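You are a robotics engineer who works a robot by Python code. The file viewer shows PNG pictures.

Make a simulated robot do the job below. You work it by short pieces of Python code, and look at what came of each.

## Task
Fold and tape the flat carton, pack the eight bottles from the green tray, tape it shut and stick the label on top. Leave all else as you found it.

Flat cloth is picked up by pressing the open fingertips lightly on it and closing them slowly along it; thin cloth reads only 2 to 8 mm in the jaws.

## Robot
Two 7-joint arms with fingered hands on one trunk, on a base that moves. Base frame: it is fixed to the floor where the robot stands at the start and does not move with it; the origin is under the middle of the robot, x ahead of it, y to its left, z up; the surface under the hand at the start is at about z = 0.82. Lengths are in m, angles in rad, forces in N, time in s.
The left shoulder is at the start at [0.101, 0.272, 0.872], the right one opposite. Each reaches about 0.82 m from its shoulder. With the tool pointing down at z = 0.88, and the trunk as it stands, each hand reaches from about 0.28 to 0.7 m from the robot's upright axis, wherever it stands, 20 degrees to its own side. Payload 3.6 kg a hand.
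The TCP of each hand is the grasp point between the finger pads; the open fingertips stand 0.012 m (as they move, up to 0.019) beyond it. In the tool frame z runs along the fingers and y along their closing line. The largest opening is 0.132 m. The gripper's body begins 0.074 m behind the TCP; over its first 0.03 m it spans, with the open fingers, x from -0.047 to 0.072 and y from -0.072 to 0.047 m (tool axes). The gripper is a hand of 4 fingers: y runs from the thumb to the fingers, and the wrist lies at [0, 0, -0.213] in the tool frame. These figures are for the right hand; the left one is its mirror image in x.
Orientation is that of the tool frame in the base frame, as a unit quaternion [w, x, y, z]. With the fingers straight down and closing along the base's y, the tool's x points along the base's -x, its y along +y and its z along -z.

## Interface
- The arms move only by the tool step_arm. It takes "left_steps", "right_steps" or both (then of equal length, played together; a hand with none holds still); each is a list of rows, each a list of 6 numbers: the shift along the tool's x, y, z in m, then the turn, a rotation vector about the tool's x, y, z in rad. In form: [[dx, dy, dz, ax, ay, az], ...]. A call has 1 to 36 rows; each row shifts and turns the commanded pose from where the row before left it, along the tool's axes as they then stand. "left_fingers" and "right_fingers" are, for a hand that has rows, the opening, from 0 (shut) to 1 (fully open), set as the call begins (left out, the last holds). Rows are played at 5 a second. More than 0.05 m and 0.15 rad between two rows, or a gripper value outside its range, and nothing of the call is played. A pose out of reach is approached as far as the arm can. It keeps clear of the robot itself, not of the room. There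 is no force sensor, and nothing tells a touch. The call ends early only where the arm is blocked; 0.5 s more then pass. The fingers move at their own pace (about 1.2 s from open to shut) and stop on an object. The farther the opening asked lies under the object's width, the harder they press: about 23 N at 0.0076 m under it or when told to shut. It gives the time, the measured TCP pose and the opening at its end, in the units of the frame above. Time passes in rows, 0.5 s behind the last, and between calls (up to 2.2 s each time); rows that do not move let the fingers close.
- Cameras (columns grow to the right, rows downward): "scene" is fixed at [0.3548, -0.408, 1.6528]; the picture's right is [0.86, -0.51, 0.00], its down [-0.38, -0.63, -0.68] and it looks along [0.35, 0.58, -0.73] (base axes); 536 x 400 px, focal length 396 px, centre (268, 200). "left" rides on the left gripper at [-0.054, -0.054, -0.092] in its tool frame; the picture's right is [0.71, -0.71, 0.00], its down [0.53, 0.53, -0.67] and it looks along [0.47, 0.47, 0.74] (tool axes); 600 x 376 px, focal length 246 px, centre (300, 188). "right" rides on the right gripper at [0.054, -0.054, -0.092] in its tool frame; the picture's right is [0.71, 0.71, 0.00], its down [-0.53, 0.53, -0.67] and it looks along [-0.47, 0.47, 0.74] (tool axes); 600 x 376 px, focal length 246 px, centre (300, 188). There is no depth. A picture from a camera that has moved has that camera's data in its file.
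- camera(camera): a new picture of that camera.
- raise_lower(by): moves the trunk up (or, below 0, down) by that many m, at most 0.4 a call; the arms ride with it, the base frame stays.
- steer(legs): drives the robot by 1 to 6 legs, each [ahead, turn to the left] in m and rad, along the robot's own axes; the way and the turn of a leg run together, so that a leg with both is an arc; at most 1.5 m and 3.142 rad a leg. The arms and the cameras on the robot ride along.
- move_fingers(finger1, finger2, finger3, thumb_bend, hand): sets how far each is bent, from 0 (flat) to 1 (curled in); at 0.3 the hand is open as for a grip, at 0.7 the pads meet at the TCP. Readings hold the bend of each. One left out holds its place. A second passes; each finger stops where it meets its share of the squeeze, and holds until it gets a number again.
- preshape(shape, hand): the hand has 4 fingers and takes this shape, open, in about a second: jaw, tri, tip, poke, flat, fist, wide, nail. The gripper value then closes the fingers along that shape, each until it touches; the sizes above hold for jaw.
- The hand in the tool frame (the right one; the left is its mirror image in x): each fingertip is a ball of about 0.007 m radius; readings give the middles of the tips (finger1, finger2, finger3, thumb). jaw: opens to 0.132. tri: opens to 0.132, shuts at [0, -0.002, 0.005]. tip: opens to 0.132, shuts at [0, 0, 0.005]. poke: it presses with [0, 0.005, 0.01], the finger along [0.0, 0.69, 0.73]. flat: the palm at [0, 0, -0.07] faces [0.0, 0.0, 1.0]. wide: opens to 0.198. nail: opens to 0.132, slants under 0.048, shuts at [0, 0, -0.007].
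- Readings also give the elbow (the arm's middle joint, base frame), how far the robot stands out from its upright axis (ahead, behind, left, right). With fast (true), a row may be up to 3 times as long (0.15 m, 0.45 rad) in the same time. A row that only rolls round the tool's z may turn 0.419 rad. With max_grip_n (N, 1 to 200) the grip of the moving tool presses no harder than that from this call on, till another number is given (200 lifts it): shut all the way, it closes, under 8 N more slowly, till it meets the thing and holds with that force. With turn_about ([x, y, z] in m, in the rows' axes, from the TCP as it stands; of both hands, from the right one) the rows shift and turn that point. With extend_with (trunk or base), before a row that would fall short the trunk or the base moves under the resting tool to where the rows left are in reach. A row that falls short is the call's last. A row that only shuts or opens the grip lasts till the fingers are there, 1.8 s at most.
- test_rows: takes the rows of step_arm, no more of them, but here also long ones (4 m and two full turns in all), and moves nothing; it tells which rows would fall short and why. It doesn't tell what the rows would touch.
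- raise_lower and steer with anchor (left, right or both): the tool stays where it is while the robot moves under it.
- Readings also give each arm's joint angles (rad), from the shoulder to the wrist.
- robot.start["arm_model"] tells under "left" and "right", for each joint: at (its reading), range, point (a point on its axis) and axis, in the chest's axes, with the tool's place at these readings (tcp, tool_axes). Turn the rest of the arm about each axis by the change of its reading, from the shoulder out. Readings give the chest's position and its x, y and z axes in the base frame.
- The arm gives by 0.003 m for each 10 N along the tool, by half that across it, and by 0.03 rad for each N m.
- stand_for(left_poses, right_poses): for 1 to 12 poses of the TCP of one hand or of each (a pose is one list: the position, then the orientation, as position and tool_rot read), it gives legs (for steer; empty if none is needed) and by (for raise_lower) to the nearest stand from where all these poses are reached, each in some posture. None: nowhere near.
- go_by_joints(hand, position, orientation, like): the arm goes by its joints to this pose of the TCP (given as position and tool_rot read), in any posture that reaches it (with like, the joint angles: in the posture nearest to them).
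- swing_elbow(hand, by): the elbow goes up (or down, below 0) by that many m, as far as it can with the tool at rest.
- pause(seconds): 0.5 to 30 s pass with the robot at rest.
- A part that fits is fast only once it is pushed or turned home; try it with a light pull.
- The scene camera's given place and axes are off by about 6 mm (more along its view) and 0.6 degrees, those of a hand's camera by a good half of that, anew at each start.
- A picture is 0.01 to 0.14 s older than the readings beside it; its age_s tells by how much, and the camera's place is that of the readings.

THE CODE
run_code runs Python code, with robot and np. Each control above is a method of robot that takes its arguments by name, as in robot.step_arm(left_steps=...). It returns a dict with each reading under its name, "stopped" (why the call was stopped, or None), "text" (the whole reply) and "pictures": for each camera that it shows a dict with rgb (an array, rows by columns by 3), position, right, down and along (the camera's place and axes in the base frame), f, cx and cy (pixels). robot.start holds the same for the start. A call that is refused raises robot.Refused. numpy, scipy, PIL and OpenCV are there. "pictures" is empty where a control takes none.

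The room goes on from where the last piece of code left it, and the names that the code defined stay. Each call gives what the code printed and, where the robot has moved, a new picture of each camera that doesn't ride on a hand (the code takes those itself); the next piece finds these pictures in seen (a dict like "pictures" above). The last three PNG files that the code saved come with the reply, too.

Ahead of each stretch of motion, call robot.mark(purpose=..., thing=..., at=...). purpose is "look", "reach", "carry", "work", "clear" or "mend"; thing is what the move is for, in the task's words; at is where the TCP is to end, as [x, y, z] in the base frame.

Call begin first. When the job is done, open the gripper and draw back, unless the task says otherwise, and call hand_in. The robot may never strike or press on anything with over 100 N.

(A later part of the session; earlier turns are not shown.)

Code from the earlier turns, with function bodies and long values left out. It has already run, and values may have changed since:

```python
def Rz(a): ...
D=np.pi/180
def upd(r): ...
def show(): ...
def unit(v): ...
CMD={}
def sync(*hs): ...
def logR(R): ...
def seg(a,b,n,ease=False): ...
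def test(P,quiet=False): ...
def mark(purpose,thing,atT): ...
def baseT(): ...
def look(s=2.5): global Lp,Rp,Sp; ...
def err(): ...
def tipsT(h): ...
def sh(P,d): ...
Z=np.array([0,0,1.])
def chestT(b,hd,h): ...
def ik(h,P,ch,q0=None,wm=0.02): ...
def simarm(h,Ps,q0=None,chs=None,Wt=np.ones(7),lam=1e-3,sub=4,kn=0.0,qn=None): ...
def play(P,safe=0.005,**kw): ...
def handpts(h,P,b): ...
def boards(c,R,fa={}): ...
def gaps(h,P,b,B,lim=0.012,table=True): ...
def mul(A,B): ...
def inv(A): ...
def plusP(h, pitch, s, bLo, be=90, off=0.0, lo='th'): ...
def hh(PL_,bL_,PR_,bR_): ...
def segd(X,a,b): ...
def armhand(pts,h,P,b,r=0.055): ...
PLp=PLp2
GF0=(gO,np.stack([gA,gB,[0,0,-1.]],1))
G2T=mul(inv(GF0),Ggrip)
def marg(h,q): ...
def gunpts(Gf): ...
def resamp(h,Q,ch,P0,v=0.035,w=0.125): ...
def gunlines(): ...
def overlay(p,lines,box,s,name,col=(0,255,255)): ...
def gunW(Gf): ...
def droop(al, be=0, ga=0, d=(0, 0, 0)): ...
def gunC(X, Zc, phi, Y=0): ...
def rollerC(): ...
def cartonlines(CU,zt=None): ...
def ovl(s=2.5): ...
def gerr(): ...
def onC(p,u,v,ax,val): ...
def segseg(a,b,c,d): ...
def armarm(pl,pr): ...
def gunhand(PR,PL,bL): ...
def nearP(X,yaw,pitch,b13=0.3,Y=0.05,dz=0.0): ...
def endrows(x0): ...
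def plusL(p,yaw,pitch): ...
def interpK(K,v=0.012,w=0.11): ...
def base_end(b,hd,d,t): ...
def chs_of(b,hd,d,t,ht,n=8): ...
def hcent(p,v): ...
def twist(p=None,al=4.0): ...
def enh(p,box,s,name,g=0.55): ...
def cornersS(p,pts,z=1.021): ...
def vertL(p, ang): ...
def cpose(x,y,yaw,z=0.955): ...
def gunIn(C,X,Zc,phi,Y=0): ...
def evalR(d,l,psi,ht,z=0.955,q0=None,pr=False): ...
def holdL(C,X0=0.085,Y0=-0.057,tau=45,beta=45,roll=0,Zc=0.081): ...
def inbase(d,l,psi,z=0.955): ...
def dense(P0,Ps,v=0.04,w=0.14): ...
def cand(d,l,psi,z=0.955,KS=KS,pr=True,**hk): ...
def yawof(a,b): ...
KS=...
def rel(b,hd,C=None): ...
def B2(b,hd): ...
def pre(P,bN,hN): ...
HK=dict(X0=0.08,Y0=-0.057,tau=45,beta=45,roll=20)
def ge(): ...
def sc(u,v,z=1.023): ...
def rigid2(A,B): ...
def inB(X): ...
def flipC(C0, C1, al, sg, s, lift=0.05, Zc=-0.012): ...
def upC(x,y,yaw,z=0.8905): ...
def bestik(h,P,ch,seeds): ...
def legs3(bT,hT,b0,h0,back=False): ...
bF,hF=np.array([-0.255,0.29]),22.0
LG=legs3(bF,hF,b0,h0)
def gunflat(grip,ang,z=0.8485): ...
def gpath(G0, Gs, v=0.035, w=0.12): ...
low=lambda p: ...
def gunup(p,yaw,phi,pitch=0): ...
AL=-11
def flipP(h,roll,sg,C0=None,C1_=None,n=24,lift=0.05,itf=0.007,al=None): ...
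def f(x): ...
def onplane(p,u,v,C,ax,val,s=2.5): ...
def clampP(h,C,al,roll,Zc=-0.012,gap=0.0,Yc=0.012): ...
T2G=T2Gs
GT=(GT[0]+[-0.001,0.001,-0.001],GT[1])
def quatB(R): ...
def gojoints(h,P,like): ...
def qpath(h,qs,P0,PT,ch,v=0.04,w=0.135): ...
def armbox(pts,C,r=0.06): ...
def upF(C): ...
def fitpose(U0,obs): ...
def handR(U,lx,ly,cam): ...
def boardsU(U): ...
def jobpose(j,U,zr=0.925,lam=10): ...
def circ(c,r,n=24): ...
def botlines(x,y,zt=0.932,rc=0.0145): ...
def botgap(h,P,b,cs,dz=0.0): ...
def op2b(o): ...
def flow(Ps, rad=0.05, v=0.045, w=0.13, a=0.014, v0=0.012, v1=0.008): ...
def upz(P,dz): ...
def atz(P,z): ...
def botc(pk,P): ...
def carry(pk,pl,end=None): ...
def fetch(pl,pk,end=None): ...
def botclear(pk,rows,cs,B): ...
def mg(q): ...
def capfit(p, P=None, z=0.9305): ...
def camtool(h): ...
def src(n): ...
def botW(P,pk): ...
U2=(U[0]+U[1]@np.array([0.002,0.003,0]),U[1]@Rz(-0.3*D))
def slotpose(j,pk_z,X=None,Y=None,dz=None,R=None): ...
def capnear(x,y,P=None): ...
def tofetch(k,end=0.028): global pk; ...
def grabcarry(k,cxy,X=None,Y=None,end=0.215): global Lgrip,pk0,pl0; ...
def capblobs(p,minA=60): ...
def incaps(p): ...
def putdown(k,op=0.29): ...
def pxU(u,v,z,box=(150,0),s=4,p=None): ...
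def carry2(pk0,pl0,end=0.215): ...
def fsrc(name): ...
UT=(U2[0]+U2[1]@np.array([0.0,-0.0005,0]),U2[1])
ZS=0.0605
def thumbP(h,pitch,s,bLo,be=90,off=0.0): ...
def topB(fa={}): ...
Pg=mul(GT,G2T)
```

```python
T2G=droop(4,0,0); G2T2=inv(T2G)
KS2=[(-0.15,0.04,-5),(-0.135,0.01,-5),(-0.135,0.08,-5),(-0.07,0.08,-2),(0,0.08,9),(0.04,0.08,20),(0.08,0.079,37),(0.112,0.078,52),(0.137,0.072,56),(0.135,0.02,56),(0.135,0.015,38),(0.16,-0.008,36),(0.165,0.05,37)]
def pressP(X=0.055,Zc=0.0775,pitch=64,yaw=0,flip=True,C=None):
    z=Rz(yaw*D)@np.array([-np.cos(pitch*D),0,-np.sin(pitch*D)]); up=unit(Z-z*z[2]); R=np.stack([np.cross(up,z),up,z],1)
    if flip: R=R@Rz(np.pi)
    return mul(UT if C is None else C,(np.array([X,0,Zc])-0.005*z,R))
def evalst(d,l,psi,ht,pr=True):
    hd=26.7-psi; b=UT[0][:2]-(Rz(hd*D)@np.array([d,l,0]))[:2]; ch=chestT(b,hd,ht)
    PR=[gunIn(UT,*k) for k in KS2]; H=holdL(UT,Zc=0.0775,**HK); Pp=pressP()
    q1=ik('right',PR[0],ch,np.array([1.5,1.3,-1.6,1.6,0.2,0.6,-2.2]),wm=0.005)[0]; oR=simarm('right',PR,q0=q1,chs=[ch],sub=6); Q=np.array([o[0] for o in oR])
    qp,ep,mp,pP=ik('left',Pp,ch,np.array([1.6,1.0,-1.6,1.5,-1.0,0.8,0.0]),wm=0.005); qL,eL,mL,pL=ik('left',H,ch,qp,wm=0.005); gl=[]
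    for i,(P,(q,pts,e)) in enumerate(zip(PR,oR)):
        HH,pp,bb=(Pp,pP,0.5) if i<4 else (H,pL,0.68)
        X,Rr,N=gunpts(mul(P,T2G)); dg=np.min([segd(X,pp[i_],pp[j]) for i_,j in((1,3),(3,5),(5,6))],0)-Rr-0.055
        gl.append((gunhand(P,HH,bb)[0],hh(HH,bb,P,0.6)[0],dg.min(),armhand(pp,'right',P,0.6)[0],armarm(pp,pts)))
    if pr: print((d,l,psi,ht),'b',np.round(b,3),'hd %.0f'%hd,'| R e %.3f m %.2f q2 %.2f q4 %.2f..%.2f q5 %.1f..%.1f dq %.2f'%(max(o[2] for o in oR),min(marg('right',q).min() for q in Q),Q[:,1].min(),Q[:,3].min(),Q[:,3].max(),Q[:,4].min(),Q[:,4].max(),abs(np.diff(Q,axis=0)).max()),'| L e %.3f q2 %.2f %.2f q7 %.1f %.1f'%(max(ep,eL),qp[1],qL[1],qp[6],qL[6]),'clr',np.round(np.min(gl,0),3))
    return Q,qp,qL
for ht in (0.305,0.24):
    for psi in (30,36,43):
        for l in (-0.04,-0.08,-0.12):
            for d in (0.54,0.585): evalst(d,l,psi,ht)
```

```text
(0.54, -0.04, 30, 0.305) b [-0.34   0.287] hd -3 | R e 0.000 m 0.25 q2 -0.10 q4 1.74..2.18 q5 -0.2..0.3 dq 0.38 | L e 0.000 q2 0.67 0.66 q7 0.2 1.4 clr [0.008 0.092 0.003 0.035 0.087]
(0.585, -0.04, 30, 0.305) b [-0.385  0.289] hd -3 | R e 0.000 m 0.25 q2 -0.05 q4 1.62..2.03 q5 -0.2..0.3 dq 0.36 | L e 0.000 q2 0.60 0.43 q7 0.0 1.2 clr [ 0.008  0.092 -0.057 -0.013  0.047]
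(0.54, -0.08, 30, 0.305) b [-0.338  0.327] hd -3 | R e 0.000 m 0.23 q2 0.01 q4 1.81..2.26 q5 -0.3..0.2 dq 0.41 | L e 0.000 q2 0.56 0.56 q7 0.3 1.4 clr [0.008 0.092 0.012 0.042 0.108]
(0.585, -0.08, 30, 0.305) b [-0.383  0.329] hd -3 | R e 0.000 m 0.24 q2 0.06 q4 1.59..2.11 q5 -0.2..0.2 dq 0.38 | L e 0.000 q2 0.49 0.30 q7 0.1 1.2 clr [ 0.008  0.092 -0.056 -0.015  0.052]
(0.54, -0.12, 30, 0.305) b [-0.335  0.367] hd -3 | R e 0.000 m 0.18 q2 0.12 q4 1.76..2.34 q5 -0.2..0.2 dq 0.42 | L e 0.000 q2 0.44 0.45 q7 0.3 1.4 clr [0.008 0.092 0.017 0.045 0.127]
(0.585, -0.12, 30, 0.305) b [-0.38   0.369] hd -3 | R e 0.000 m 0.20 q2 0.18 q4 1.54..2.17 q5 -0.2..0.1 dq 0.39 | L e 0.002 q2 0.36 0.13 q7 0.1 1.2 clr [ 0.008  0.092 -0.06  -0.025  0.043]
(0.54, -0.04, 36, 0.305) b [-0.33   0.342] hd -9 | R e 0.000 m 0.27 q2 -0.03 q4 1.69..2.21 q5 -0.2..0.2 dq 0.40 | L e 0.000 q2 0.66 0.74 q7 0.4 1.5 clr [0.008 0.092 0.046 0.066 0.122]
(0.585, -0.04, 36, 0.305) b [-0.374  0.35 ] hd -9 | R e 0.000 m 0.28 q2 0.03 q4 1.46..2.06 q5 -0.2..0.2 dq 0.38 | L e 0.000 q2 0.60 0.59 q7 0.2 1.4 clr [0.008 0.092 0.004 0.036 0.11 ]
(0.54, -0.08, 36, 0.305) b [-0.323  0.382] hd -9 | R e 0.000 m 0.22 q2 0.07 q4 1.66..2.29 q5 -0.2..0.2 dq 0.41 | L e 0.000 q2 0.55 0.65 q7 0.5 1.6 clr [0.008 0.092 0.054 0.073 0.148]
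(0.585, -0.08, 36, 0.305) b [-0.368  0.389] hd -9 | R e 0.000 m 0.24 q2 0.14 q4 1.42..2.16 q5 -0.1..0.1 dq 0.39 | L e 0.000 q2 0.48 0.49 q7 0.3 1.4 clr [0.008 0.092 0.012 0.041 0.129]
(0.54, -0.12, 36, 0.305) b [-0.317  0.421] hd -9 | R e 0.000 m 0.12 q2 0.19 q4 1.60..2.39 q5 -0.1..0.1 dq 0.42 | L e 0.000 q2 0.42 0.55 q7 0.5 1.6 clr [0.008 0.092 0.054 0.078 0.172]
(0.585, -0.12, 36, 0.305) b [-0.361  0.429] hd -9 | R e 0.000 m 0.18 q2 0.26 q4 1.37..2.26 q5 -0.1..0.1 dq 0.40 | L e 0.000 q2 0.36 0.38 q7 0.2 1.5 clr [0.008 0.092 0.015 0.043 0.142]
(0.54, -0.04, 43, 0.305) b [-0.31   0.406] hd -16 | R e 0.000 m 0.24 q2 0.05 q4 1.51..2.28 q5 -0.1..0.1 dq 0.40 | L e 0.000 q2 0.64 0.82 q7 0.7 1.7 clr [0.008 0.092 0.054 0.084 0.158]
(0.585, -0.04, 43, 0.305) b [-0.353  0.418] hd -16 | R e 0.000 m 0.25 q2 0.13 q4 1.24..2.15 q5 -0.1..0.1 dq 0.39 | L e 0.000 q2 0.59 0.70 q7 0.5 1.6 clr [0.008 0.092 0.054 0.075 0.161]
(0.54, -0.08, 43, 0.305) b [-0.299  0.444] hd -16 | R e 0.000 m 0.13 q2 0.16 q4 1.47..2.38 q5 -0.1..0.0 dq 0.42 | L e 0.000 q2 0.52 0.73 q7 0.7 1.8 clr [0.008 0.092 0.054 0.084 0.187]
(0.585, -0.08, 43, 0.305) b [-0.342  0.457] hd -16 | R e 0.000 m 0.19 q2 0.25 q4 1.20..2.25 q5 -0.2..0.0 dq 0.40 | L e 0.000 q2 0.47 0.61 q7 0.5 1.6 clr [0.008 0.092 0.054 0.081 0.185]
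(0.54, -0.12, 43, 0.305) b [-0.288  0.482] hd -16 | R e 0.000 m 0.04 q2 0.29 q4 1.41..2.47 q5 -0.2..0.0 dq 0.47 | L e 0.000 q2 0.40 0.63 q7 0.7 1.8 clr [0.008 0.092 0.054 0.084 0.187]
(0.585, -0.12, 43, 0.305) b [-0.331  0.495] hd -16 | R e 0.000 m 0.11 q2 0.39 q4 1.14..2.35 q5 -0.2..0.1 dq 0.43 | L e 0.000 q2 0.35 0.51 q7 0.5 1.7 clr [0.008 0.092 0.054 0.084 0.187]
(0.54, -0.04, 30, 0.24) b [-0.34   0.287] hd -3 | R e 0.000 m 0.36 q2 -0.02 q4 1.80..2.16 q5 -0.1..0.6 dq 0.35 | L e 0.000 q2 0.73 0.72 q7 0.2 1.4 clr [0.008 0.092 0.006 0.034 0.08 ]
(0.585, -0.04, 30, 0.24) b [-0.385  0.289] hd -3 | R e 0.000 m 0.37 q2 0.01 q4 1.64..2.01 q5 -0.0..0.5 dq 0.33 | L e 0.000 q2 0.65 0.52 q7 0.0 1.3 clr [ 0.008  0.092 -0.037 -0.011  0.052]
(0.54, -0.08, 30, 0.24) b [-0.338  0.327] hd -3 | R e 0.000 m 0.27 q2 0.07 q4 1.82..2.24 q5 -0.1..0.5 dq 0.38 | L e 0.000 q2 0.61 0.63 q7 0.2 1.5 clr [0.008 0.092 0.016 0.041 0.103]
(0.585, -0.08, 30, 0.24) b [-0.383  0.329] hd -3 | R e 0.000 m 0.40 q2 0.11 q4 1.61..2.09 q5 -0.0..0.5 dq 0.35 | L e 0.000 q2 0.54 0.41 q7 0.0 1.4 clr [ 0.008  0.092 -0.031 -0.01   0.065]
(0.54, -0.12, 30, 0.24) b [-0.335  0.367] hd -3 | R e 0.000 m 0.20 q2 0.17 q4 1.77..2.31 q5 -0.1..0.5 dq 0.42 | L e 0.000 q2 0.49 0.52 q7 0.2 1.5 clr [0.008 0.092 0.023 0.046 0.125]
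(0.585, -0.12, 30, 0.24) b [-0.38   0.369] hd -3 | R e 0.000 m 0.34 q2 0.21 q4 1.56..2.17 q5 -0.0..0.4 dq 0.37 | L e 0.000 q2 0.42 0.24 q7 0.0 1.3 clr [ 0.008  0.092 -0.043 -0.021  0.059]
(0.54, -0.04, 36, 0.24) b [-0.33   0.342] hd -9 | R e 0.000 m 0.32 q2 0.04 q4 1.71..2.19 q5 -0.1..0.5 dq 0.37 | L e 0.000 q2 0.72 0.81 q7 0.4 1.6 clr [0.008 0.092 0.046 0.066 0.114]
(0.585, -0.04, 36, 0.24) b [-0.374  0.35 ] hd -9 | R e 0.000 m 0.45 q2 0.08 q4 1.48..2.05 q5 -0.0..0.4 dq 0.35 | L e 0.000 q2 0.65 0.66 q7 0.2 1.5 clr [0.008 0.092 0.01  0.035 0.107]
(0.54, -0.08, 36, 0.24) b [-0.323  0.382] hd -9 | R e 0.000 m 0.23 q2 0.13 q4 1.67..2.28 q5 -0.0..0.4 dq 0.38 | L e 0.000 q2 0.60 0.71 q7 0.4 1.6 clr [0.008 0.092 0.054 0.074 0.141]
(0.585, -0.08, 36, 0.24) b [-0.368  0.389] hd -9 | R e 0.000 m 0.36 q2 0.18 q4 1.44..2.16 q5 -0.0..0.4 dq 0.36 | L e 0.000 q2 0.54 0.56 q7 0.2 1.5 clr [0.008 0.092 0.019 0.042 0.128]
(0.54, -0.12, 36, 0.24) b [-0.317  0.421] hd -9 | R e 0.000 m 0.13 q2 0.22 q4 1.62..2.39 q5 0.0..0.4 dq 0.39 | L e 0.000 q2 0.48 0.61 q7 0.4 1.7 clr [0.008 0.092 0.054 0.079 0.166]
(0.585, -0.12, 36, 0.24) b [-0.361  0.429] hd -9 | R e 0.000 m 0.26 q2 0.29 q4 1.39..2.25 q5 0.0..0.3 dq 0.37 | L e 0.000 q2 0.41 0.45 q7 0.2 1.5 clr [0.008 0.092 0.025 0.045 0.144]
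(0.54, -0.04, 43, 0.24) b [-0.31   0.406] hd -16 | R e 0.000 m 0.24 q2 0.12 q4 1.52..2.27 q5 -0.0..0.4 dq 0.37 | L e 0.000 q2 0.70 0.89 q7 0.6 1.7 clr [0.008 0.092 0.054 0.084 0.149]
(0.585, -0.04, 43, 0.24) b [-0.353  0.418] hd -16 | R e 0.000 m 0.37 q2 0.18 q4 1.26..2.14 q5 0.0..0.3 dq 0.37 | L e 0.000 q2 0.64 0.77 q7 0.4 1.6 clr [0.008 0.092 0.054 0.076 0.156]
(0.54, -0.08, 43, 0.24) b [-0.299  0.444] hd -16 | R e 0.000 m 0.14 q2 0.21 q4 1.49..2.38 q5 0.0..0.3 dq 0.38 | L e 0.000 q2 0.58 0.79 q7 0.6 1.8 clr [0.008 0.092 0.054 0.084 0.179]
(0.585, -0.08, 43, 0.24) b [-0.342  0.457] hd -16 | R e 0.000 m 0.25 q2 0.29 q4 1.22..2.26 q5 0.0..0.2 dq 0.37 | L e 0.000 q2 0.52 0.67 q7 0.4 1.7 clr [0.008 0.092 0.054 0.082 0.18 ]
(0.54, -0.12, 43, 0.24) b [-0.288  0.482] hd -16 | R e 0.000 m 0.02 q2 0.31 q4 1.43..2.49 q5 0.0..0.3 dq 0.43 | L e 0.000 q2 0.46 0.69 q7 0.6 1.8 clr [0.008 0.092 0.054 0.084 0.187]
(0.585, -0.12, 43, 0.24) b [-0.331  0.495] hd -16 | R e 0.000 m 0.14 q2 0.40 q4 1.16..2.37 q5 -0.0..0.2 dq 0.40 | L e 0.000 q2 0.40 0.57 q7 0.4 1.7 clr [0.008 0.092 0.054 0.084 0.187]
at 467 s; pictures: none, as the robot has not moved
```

```python
def flapP(h,pitch,s,bLo,be=90,off=0.0):
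    p,R=thumbP(h,pitch,s,bLo,be,off); return (p,R@Rz(np.pi))
PTL,PTR=56,36
bLf=[0.03,0.3,0.03,0.55]; bRf=[0.03,0.3,0.03,0.68]
SEQ=[(0,0.048,0.018),(0,0.048,0.002),(20,0.048,0),(45,0.047,0),(70,0.045,0),(82,0.044,0),(91,0.042,0)]
KLf=[flapP('left',PTL,s,0.3,be,of) for be,s,of in SEQ]; KRf=[flapP('right',PTR+4*(1-be/90),s,0.3,be,of) for be,s,of in SEQ]
print([hh(a,bLf,b,bRf) for a,b in zip(KLf,KRf)][-3:])
b0,h0=baseT(); h0/=D; Pg=mul(GT,G2T)
for bN,hN in [((-0.235,0.34),14),((-0.24,0.31),14),((-0.247,0.28),15),((-0.26,0.30),20)]:
    bN=np.array(bN); ch=chestT(bN,hN,0.305); print(bN,hN,rel(bN,hN,UT),'pivot-leg %.3f'%np.linalg.norm(bN+0.04*np.array([np.cos(hN*D),np.sin(hN*D)])-[0.05,0.085]))
    cur=pre(upz(CMD['left'],0.16),b0,h0); up=upz(CMD['left'],0.16)
    rows=dense(CMD['left'],[up,pre(upz(KLf[0],0.04),bN,hN)]+[pre(p,bN,hN) for p in KLf]); o=simarm('left',rows,kn=0.01)
    print('  L',np.round(o[-8][0],2),np.round(o[-1][0],2),'e %.3f'%max(x[2] for x in o),'elb z %.2f'%o[-1][1][3][2],test({'left':rows},True))
    q,e,m,pts=ik('right',Pg,ch,np.array([1.17,0.95,-1.19,0.96,1.67,-1.29,-1.55]),wm=0.01); print('  gun',np.round(q,2),'e %.3f'%e)
    q,e,m,pts=ik('right',KRf[-1],ch,np.array([1.0,1.5,-1.2,1.8,-0.5,1.2,-1.3]),wm=0.01); print('  R',np.round(q,2),'e %.3f'%e)
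```

```text
[(np.float64(0.019), 'th.d', 'th.tip'), (np.float64(0.013), 'th.d', 'th.tip'), (np.float64(0.014), 'th.d', 'th.tip')]
[-0.235  0.34 ] 14 (np.float64(0.389), np.float64(-0.225), np.float64(12.7)) pivot-leg 0.361
  L [ 1.81  0.46 -1.26  1.79 -1.54  1.01  0.42] [ 1.77  0.21 -1.39  1.53 -1.64  0.88  0.39] e 0.000 elb z 1.21 True
  gun [ 1.31  0.77 -1.34  0.75  1.62 -1.37 -1.7 ] e 0.000
  R [ 1.09  1.48 -1.12  1.79 -0.55  1.21 -1.5 ] e 0.000
[-0.24  0.31] 14 (np.float64(0.401), np.float64(-0.197), np.float64(12.7)) pivot-leg 0.344
  L [ 1.77  0.54 -1.24  1.83 -1.53  1.02  0.36] [ 1.72  0.3  -1.38  1.59 -1.65  0.9   0.35] e 0.000 elb z 1.21 True
  gun [ 1.34  0.67 -1.33  0.65  1.61 -1.38 -1.71] e 0.000
  R [ 1.13  1.4  -1.13  1.78 -0.59  1.17 -1.43] e 0.000
[-0.247  0.28 ] 15 (np.float64(0.412), np.float64(-0.177), np.float64(11.7)) pivot-leg 0.330
  L [ 1.73  0.6  -1.22  1.84 -1.5   1.03  0.28] [ 1.69  0.35 -1.36  1.62 -1.63  0.91  0.28] e 0.000 elb z 1.20 True
  gun [ 1.35  0.59 -1.32  0.54  1.6  -1.39 -1.72] e 0.000
  R [ 1.16  1.35 -1.14  1.77 -0.62  1.13 -1.38] e 0.000
[-0.26  0.3 ] 20 (np.float64(0.4), np.float64(-0.236), np.float64(6.7)) pivot-leg 0.356
  L [ 1.78  0.43 -1.24  1.65 -1.45  1.02  0.16] [ 1.75  0.18 -1.38  1.39 -1.51  0.88  0.12] e 0.000 elb z 1.20 True
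  gun [ 1.29  0.82 -1.33  0.74  1.62 -1.37 -1.67] e 0.000
  R [ 1.05  1.53 -1.1   1.81 -0.54  1.14 -1.47] e 0.000
at 467 s; pictures: scene
```

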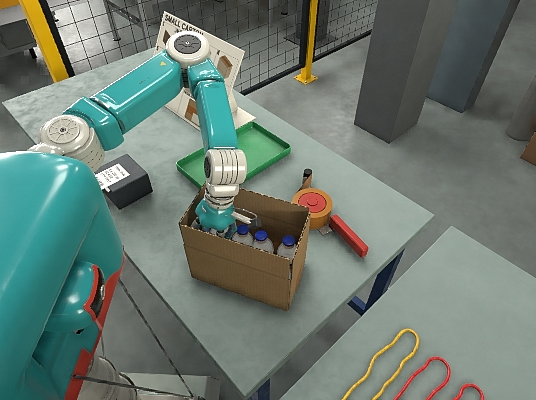

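```python
LEG=[(-0.055,0),(0,58),(0.055,0)]; b,hd=b0,h0
for l_ in LEG: b,hd=base_end(b,hd,*l_)
bN,hN=b,hd; print(bN,hN)
Xh=UT[1][:,0]; Yh=UT[1][:,1]
RpreT=sh(KRf[0],-0.03*Xh+Z*0.045); Rpre0=pre(RpreT,bN,hN)
cur=CMD['left']; s1=(cur[0]+0.0015*(Xh+Yh)+Z*0.02,cur[1]); s2=(cur[0]+Z*0.06-0.002*(Xh+Yh),cur[1]); s3=(cur[0]+Z*0.165-0.01*Yh,cur[1])
PL=flow([cur,s1,s2,s3],rad=0.01,v=0.03,a=0.008,v0=0.004); PR=seg(CMD['right'],Rpre0,len(PL),True)
print(len(PL),np.linalg.norm(Rpre0[0]-CMD['right'][0]),np.linalg.norm(logR(Rpre0[1].T@CMD['right'][1])),Rpre0[0])
print([gaps('left',p,0.575,topB(),0.006,False) for p in PL])
mark('clear','bottle 8',s3[0])
play({'left':PL,'right':PR},right_fingers=0.9); err(); look(); La=Lp
```

```text
[-0.2363  0.3275] 12.881968984846843
8 0.13586420473159458 0.8259677408250484 [-0.1777 -0.2316  1.1013]
[{'wY+': (6, 'th.m'), 'bY+': (3, 'th.p')}, {'bX+': (6, 'f2.p'), 'bY+': (2, 'th.p')}, {'bY+': (4, 'th.p')}, {}, {}, {}, {}, {}]
  left elbow z 1.226..1.285 end [0.27 0.54 1.28] q [ 1.75  1.44 -1.28  2.21 -0.88  1.59  0.04] min|q6| 1.26 margin 0.18 (j4) err 0.000 {}
  right elbow z 1.161..1.201 end [-0.5  -0.22  1.16] q [ 0.96  1.36 -0.59  1.48 -0.74  1.69 -1.31] min|q6| 1.49 margin 0.32 (j6) err 0.000 {}
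left pos [0.1453 0.2796 1.0975] err mm [ 0.8  1.4 -1.5] rot err [ 0.003  0.002 -0.003] w 0.0401 bend [0.58, 0.58, 0.58, 0.58] q [ 1.78  1.45 -1.33  2.22 -0.88  1.56  0.03] elb z 1.2894
right pos [-0.1782 -0.2314  1.1022] err mm [-0.5  0.2  0.8] rot err [-0.002  0.003 -0.001] w 0.1195 bend [0.34, 0.34, 0.34, 0.34] q [ 0.95  1.37 -0.59  1.49 -0.74  1.69 -1.31] elb z 1.1615
at 470 s; pictures: scene, a.png, b.png, c.png
```

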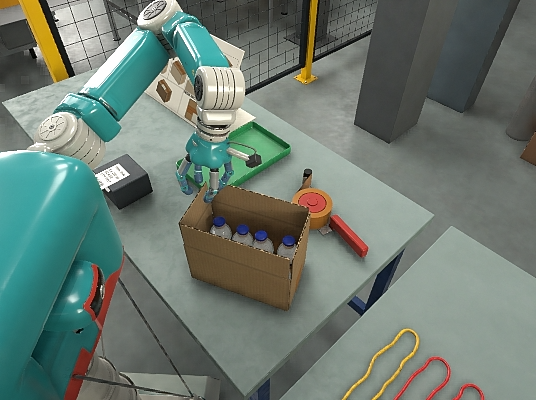

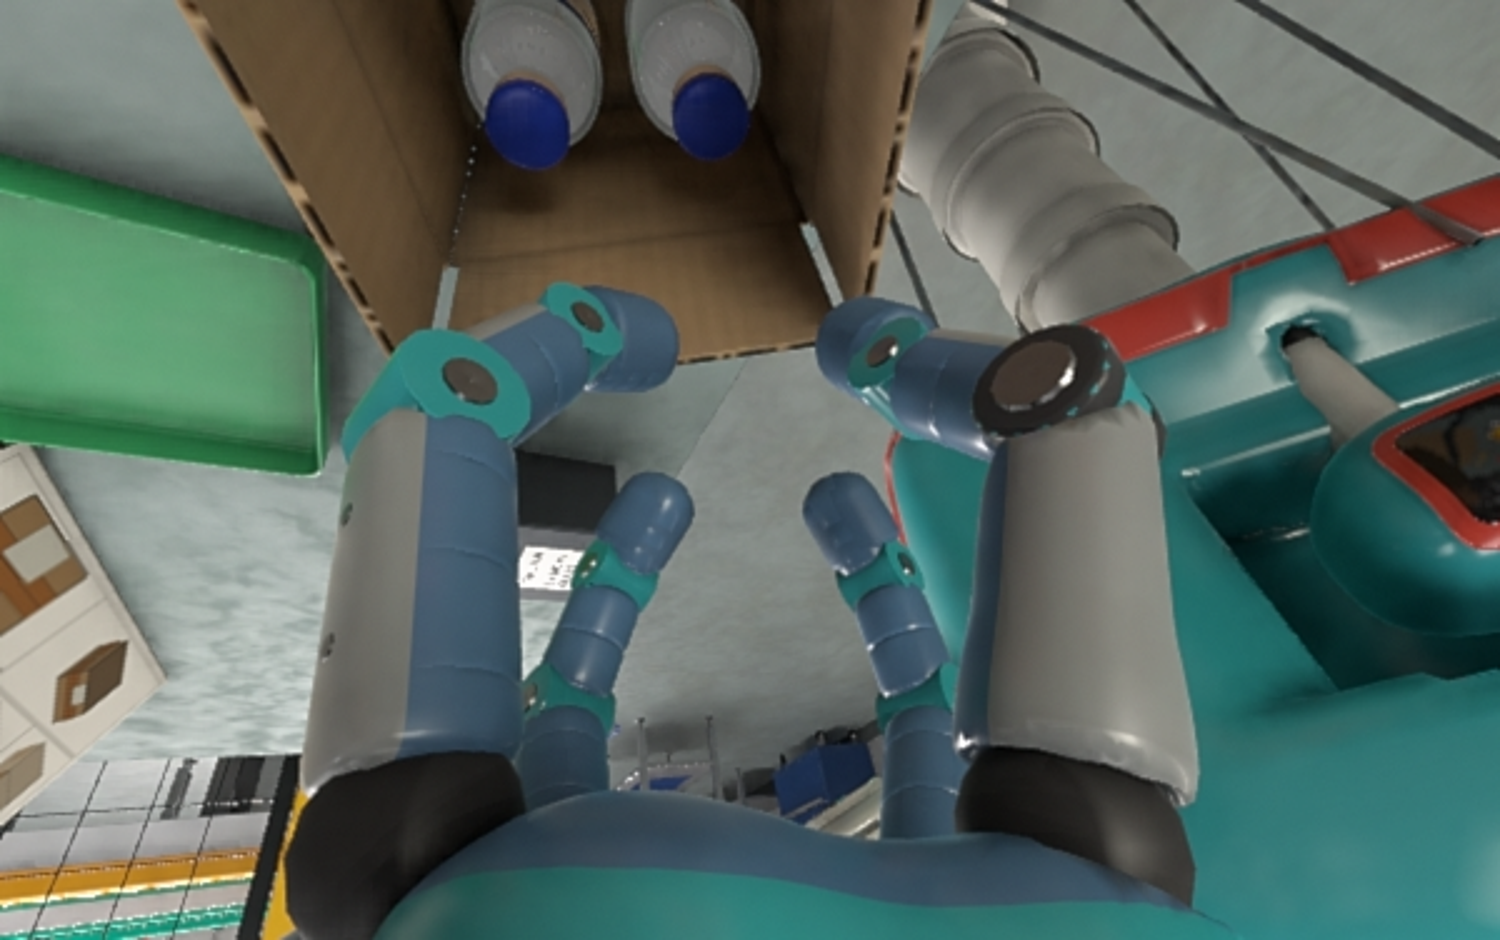

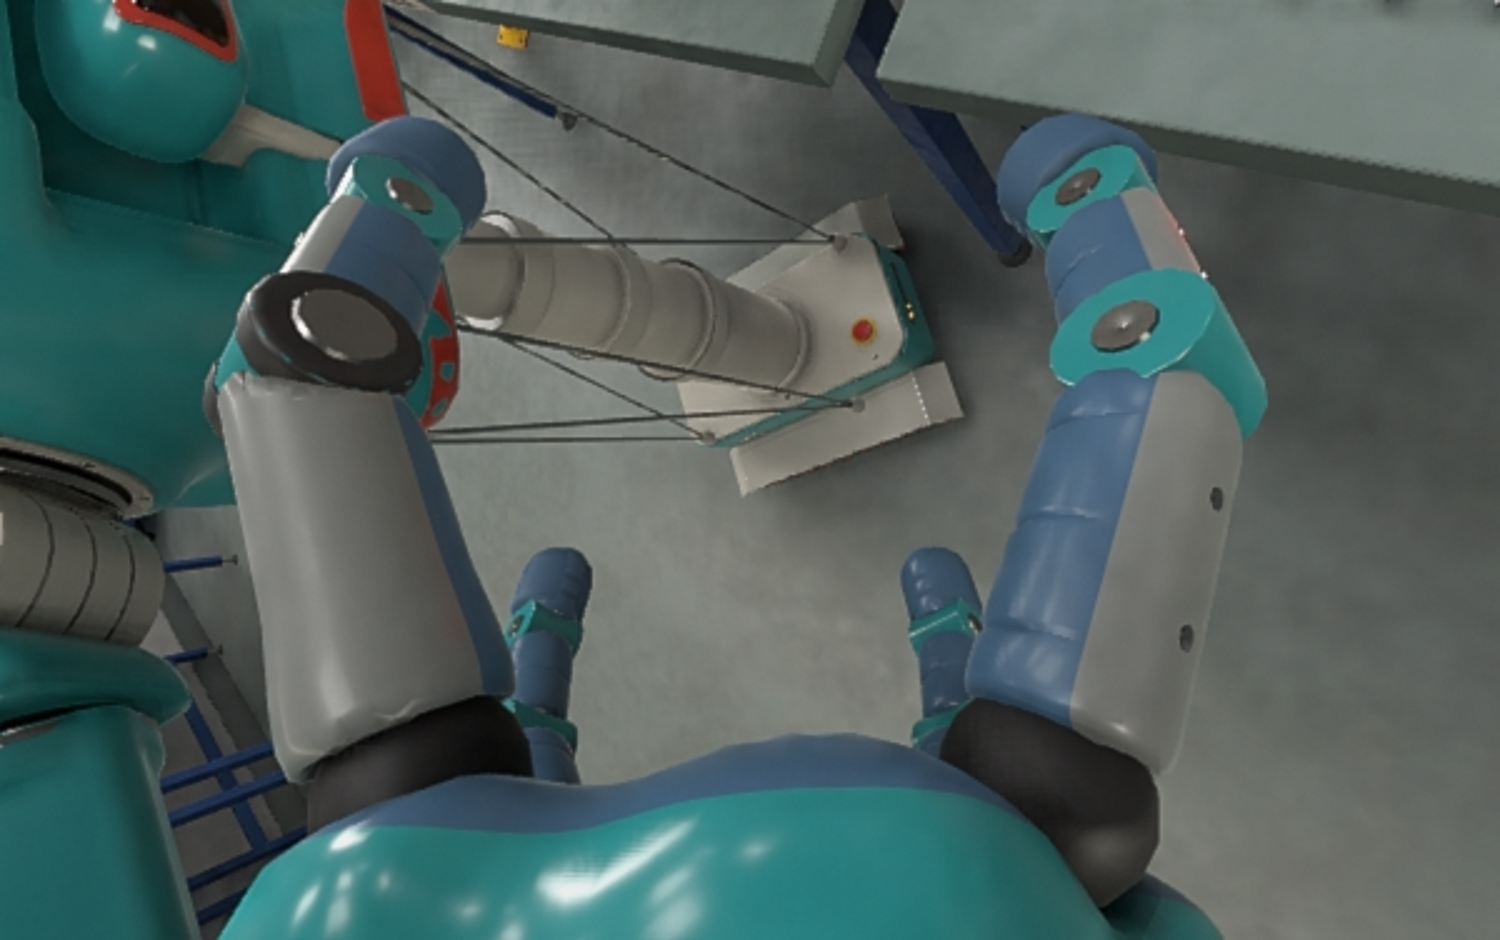

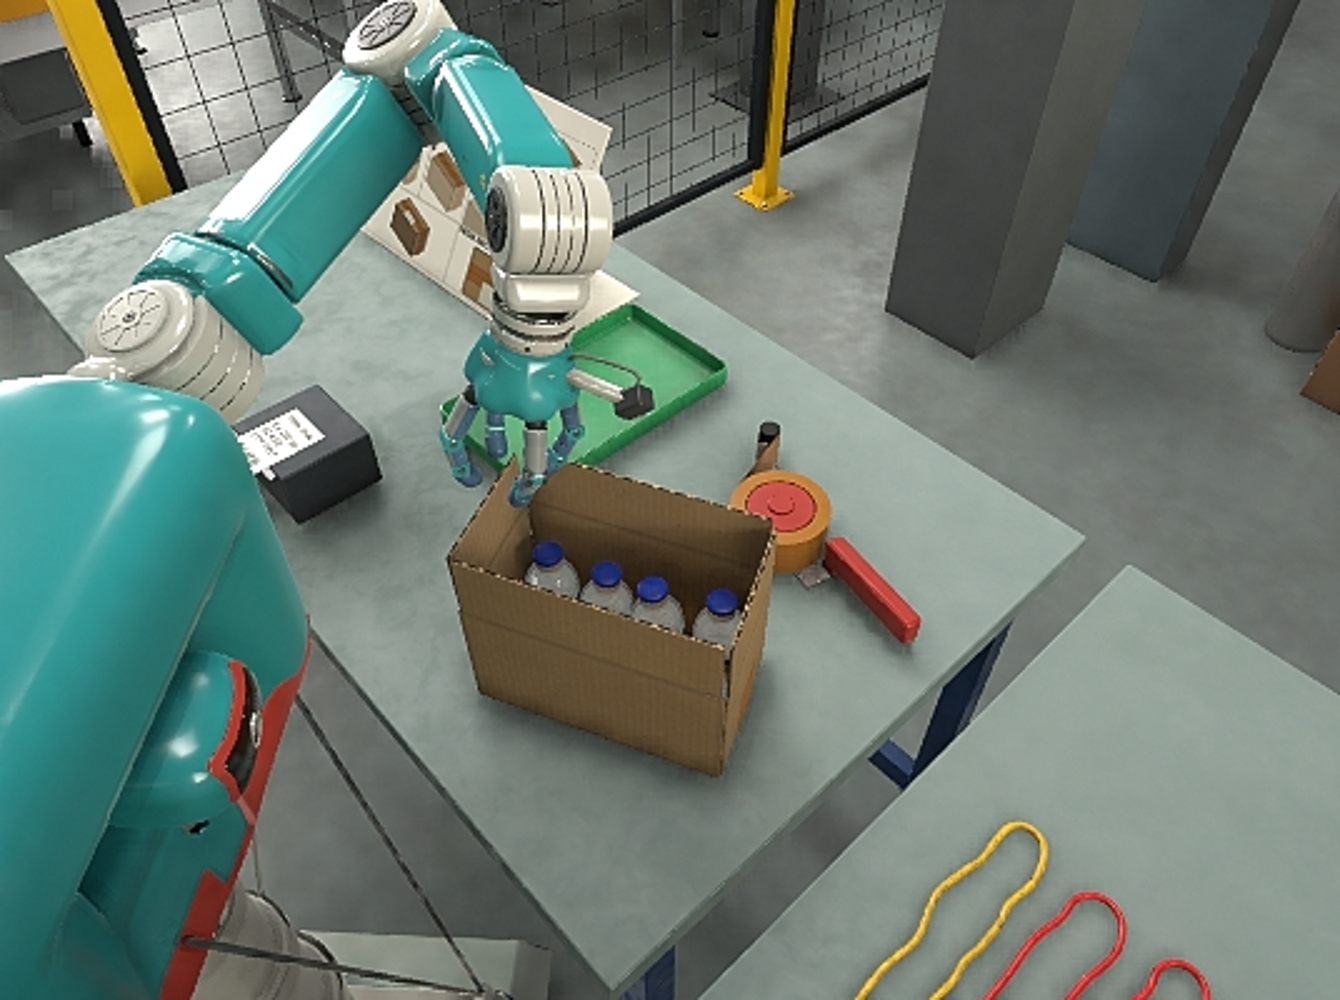

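```python
X_,Rr_,N_=handpts('right',CMD['right'],0.34); print((X_[:,2]-Rr_).min())
mark('reach','top flaps of the carton',RpreT[0])
r=upd(robot.steer(legs=[[d_,t_*D] for d_,t_ in LEG])); print(r['stopped']); sync(); show(); look()
CU=UT; cU,RU=UT; HOLD=False; ovl()
```

```text
1.0395069629541265
None
left T [0.0071 0.6372 1.0969] z [-0.1855 -0.1592 -0.9697] x [-0.7467 -0.6186  0.2444] q [ 1.78  1.45 -1.33  2.22 -0.88  1.56  0.03] w 0.0403 elbow [-0.153   0.8824  1.2908]
right T [0.2766 0.0956 1.1015] z [-0.3527  0.6778 -0.6452] x [ 0.8877  0.4603 -0.0017] q [ 0.95  1.37 -0.59  1.49 -0.74  1.69 -1.31] w 0.1195 elbow [ 0.0991 -0.1723  1.1671]
stopped None t 474.8 base [-0.2153  0.3226  0.    ] 13.667438765269305 chest [-0.2126  0.3258  1.1528] [ 0.903  0.429 -0.028] [0.517, 0.256, 0.594, 0.621] [-0.431, 0.245]
at 475 s; pictures: scene, a.png, b.png, c.png
```

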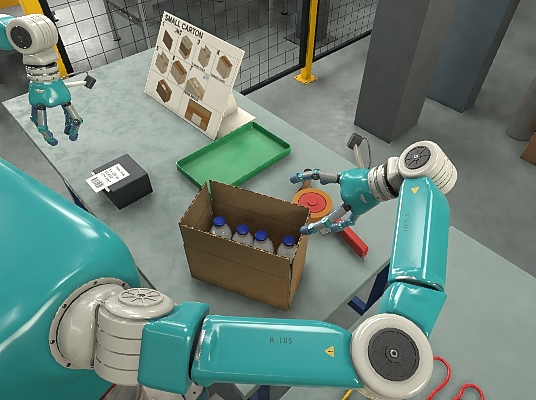

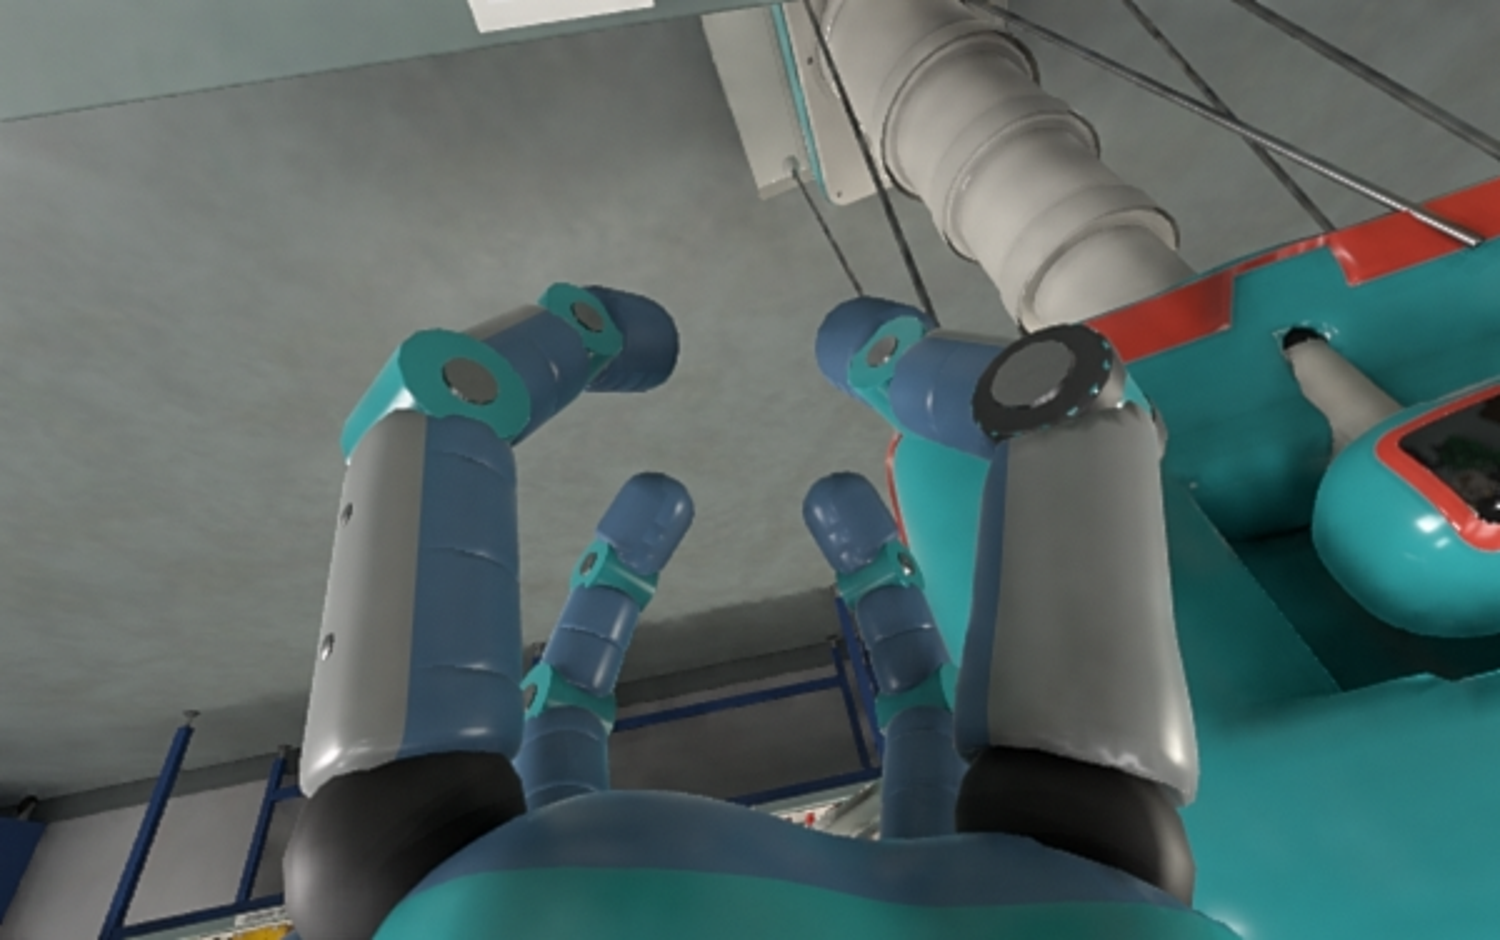

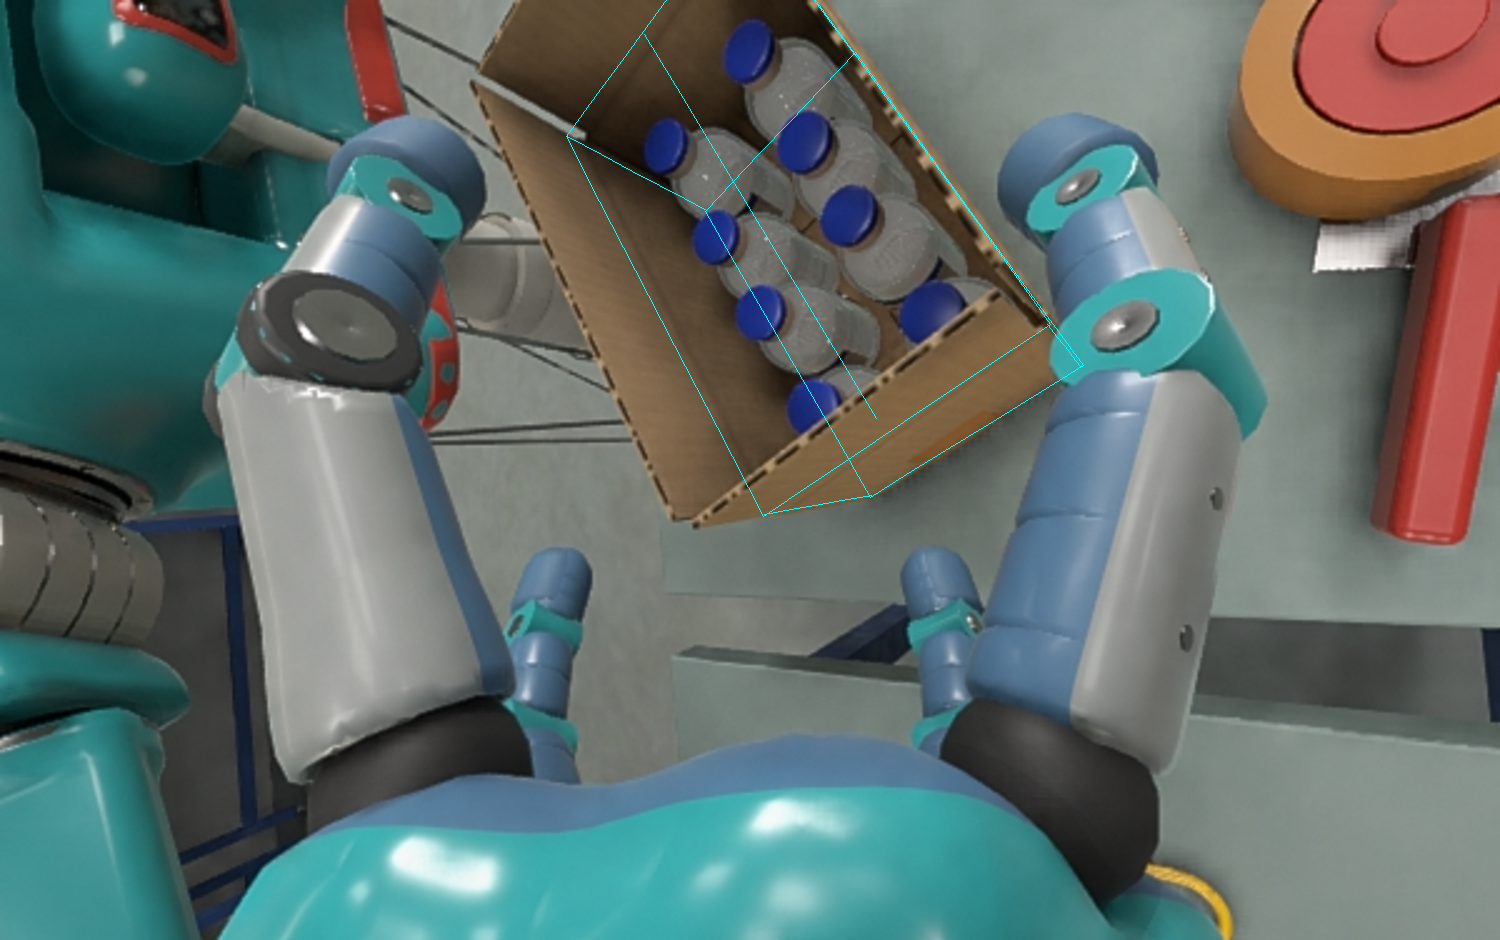

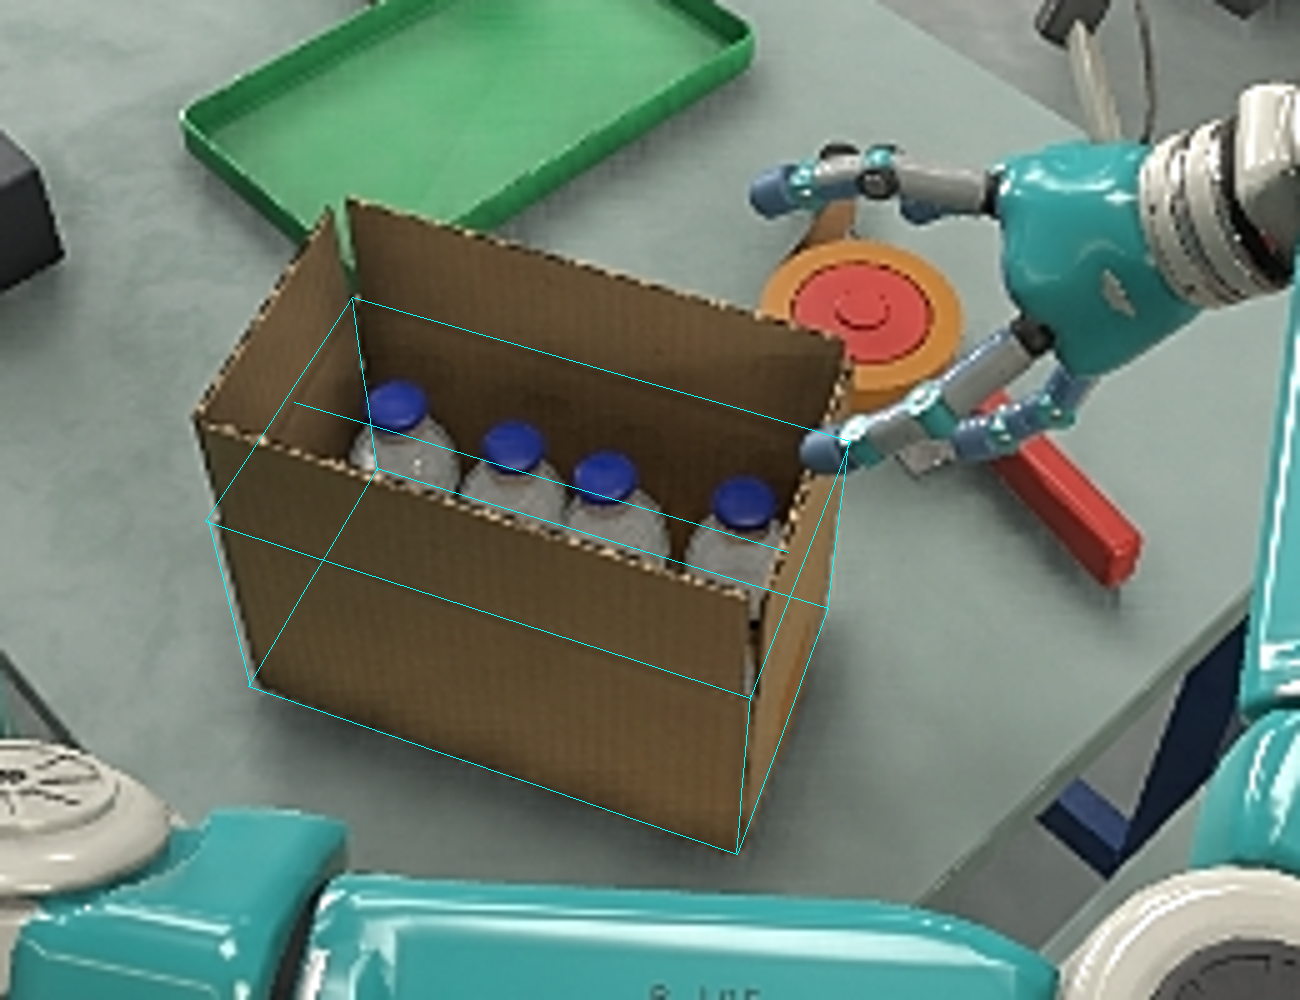

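```python
PL=flow([CMD['left'],sh(KLf[0],0.07*Xh+Z*0.045),KLf[0]],rad=0.06,v=0.04,w=0.125); n=len(PL)
PR=flow([CMD['right'],sh(KRf[0],-0.008*Xh+Z*0.02),KRf[0]],rad=0.01,v=0.012); PR=[CMD['right']]*(n-len(PR))+PR
print(n,[gaps('left',p,0.3,topB(),0.02,False) for p in PL[-4:]],[gaps('right',p,0.3,topB(),0.02,False) for p in PR[-5:]])
print(test({'left':PL+KLf[1:]+[sh(KLf[-1],Z*-0.04)],'right':PR+KRf[1:]+[sh(KRf[-1],Z*-0.021)]}))
mark('reach','short top flaps of the carton',KLf[0][0])
play({'left':PL,'right':PR},left_fingers=1.0,right_fingers=1.0)
upd(robot.move_fingers(hand='left',finger1=0.02,finger3=0.02,thumb_bend=0.55))
upd(robot.move_fingers(hand='right',finger1=0.03,finger3=0.03,thumb_bend=0.68))
err(); look(); ovl()
def tipsC(h): return np.round((tipsT(h)-UT[0])@UT[1],4).tolist()
print(tipsC('left'),tipsC('right'))
```

```text
12 [{}, {}, {'bY+': (14, 'f3.tip'), 'bY-': (14, 'f1.tip')}, {'bX+': (18, 'f2.tip'), 'bY+': (7, 'f3.tip'), 'bY-': (7, 'f1.tip')}] [{}, {}, {}, {}, {'bX-': (18, 'f2.tip')}]
19 rows; every row is in reach
left fingertips at the last pose, as now bent (base frame): [[0.611, 0.113, 0.959], [0.576, 0.114, 0.944], [0.569, 0.079, 0.958], [0.603, 0.078, 0.974]]
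right fingertips at the last pose, as now bent (base frame): [[0.677, 0.089, 0.995], [0.65, 0.017, 0.942], [0.574, 0.007, 0.996], [0.601, 0.079, 1.048]]
True
  left elbow z 1.258..1.292 end [0.05 0.69 1.26] q [ 1.82  0.52 -1.4   1.9  -1.62  0.87  0.51] min|q6| 0.87 margin 0.28 (j4) err 0.000 {}
  right elbow z 1.147..1.162 end [ 0.08 -0.18  1.15] q [ 0.8   1.39 -0.57  1.69 -0.76  1.51 -1.3 ] min|q6| 1.51 margin 0.31 (j6) err 0.000 {}
left pos [0.1548 0.2998 1.0432] err mm [0.2 0.2 1. ] rot err [ 0.001 -0.     0.001] w 0.0893 bend [0.0, 0.3, 0.02, 0.55] q [ 1.84  0.52 -1.41  1.91 -1.6   0.85  0.51] elb z 1.2655
right pos [0.2429 0.1166 1.0555] err mm [-2.7 -2.  -0.9] rot err [-0.005  0.    -0.   ] w 0.0826 bend [0.06, 0.3, 0.04, 0.68] q [ 0.79  1.41 -0.57  1.71 -0.75  1.5  -1.3 ] elb z 1.1513
[[0.0993, -0.0983, 0.1637], [0.1519, 0.0005, 0.1091], [0.1003, 0.0987, 0.1637], [0.065, -0.0003, 0.1678]] [[-0.1171, -0.0921, 0.1738], [-0.1529, 0.0035, 0.1082], [-0.1179, 0.1, 0.1744], [-0.0976, 0.0031, 0.1706]]
at 481 s; pictures: scene, a.png, b.png, c.png
```

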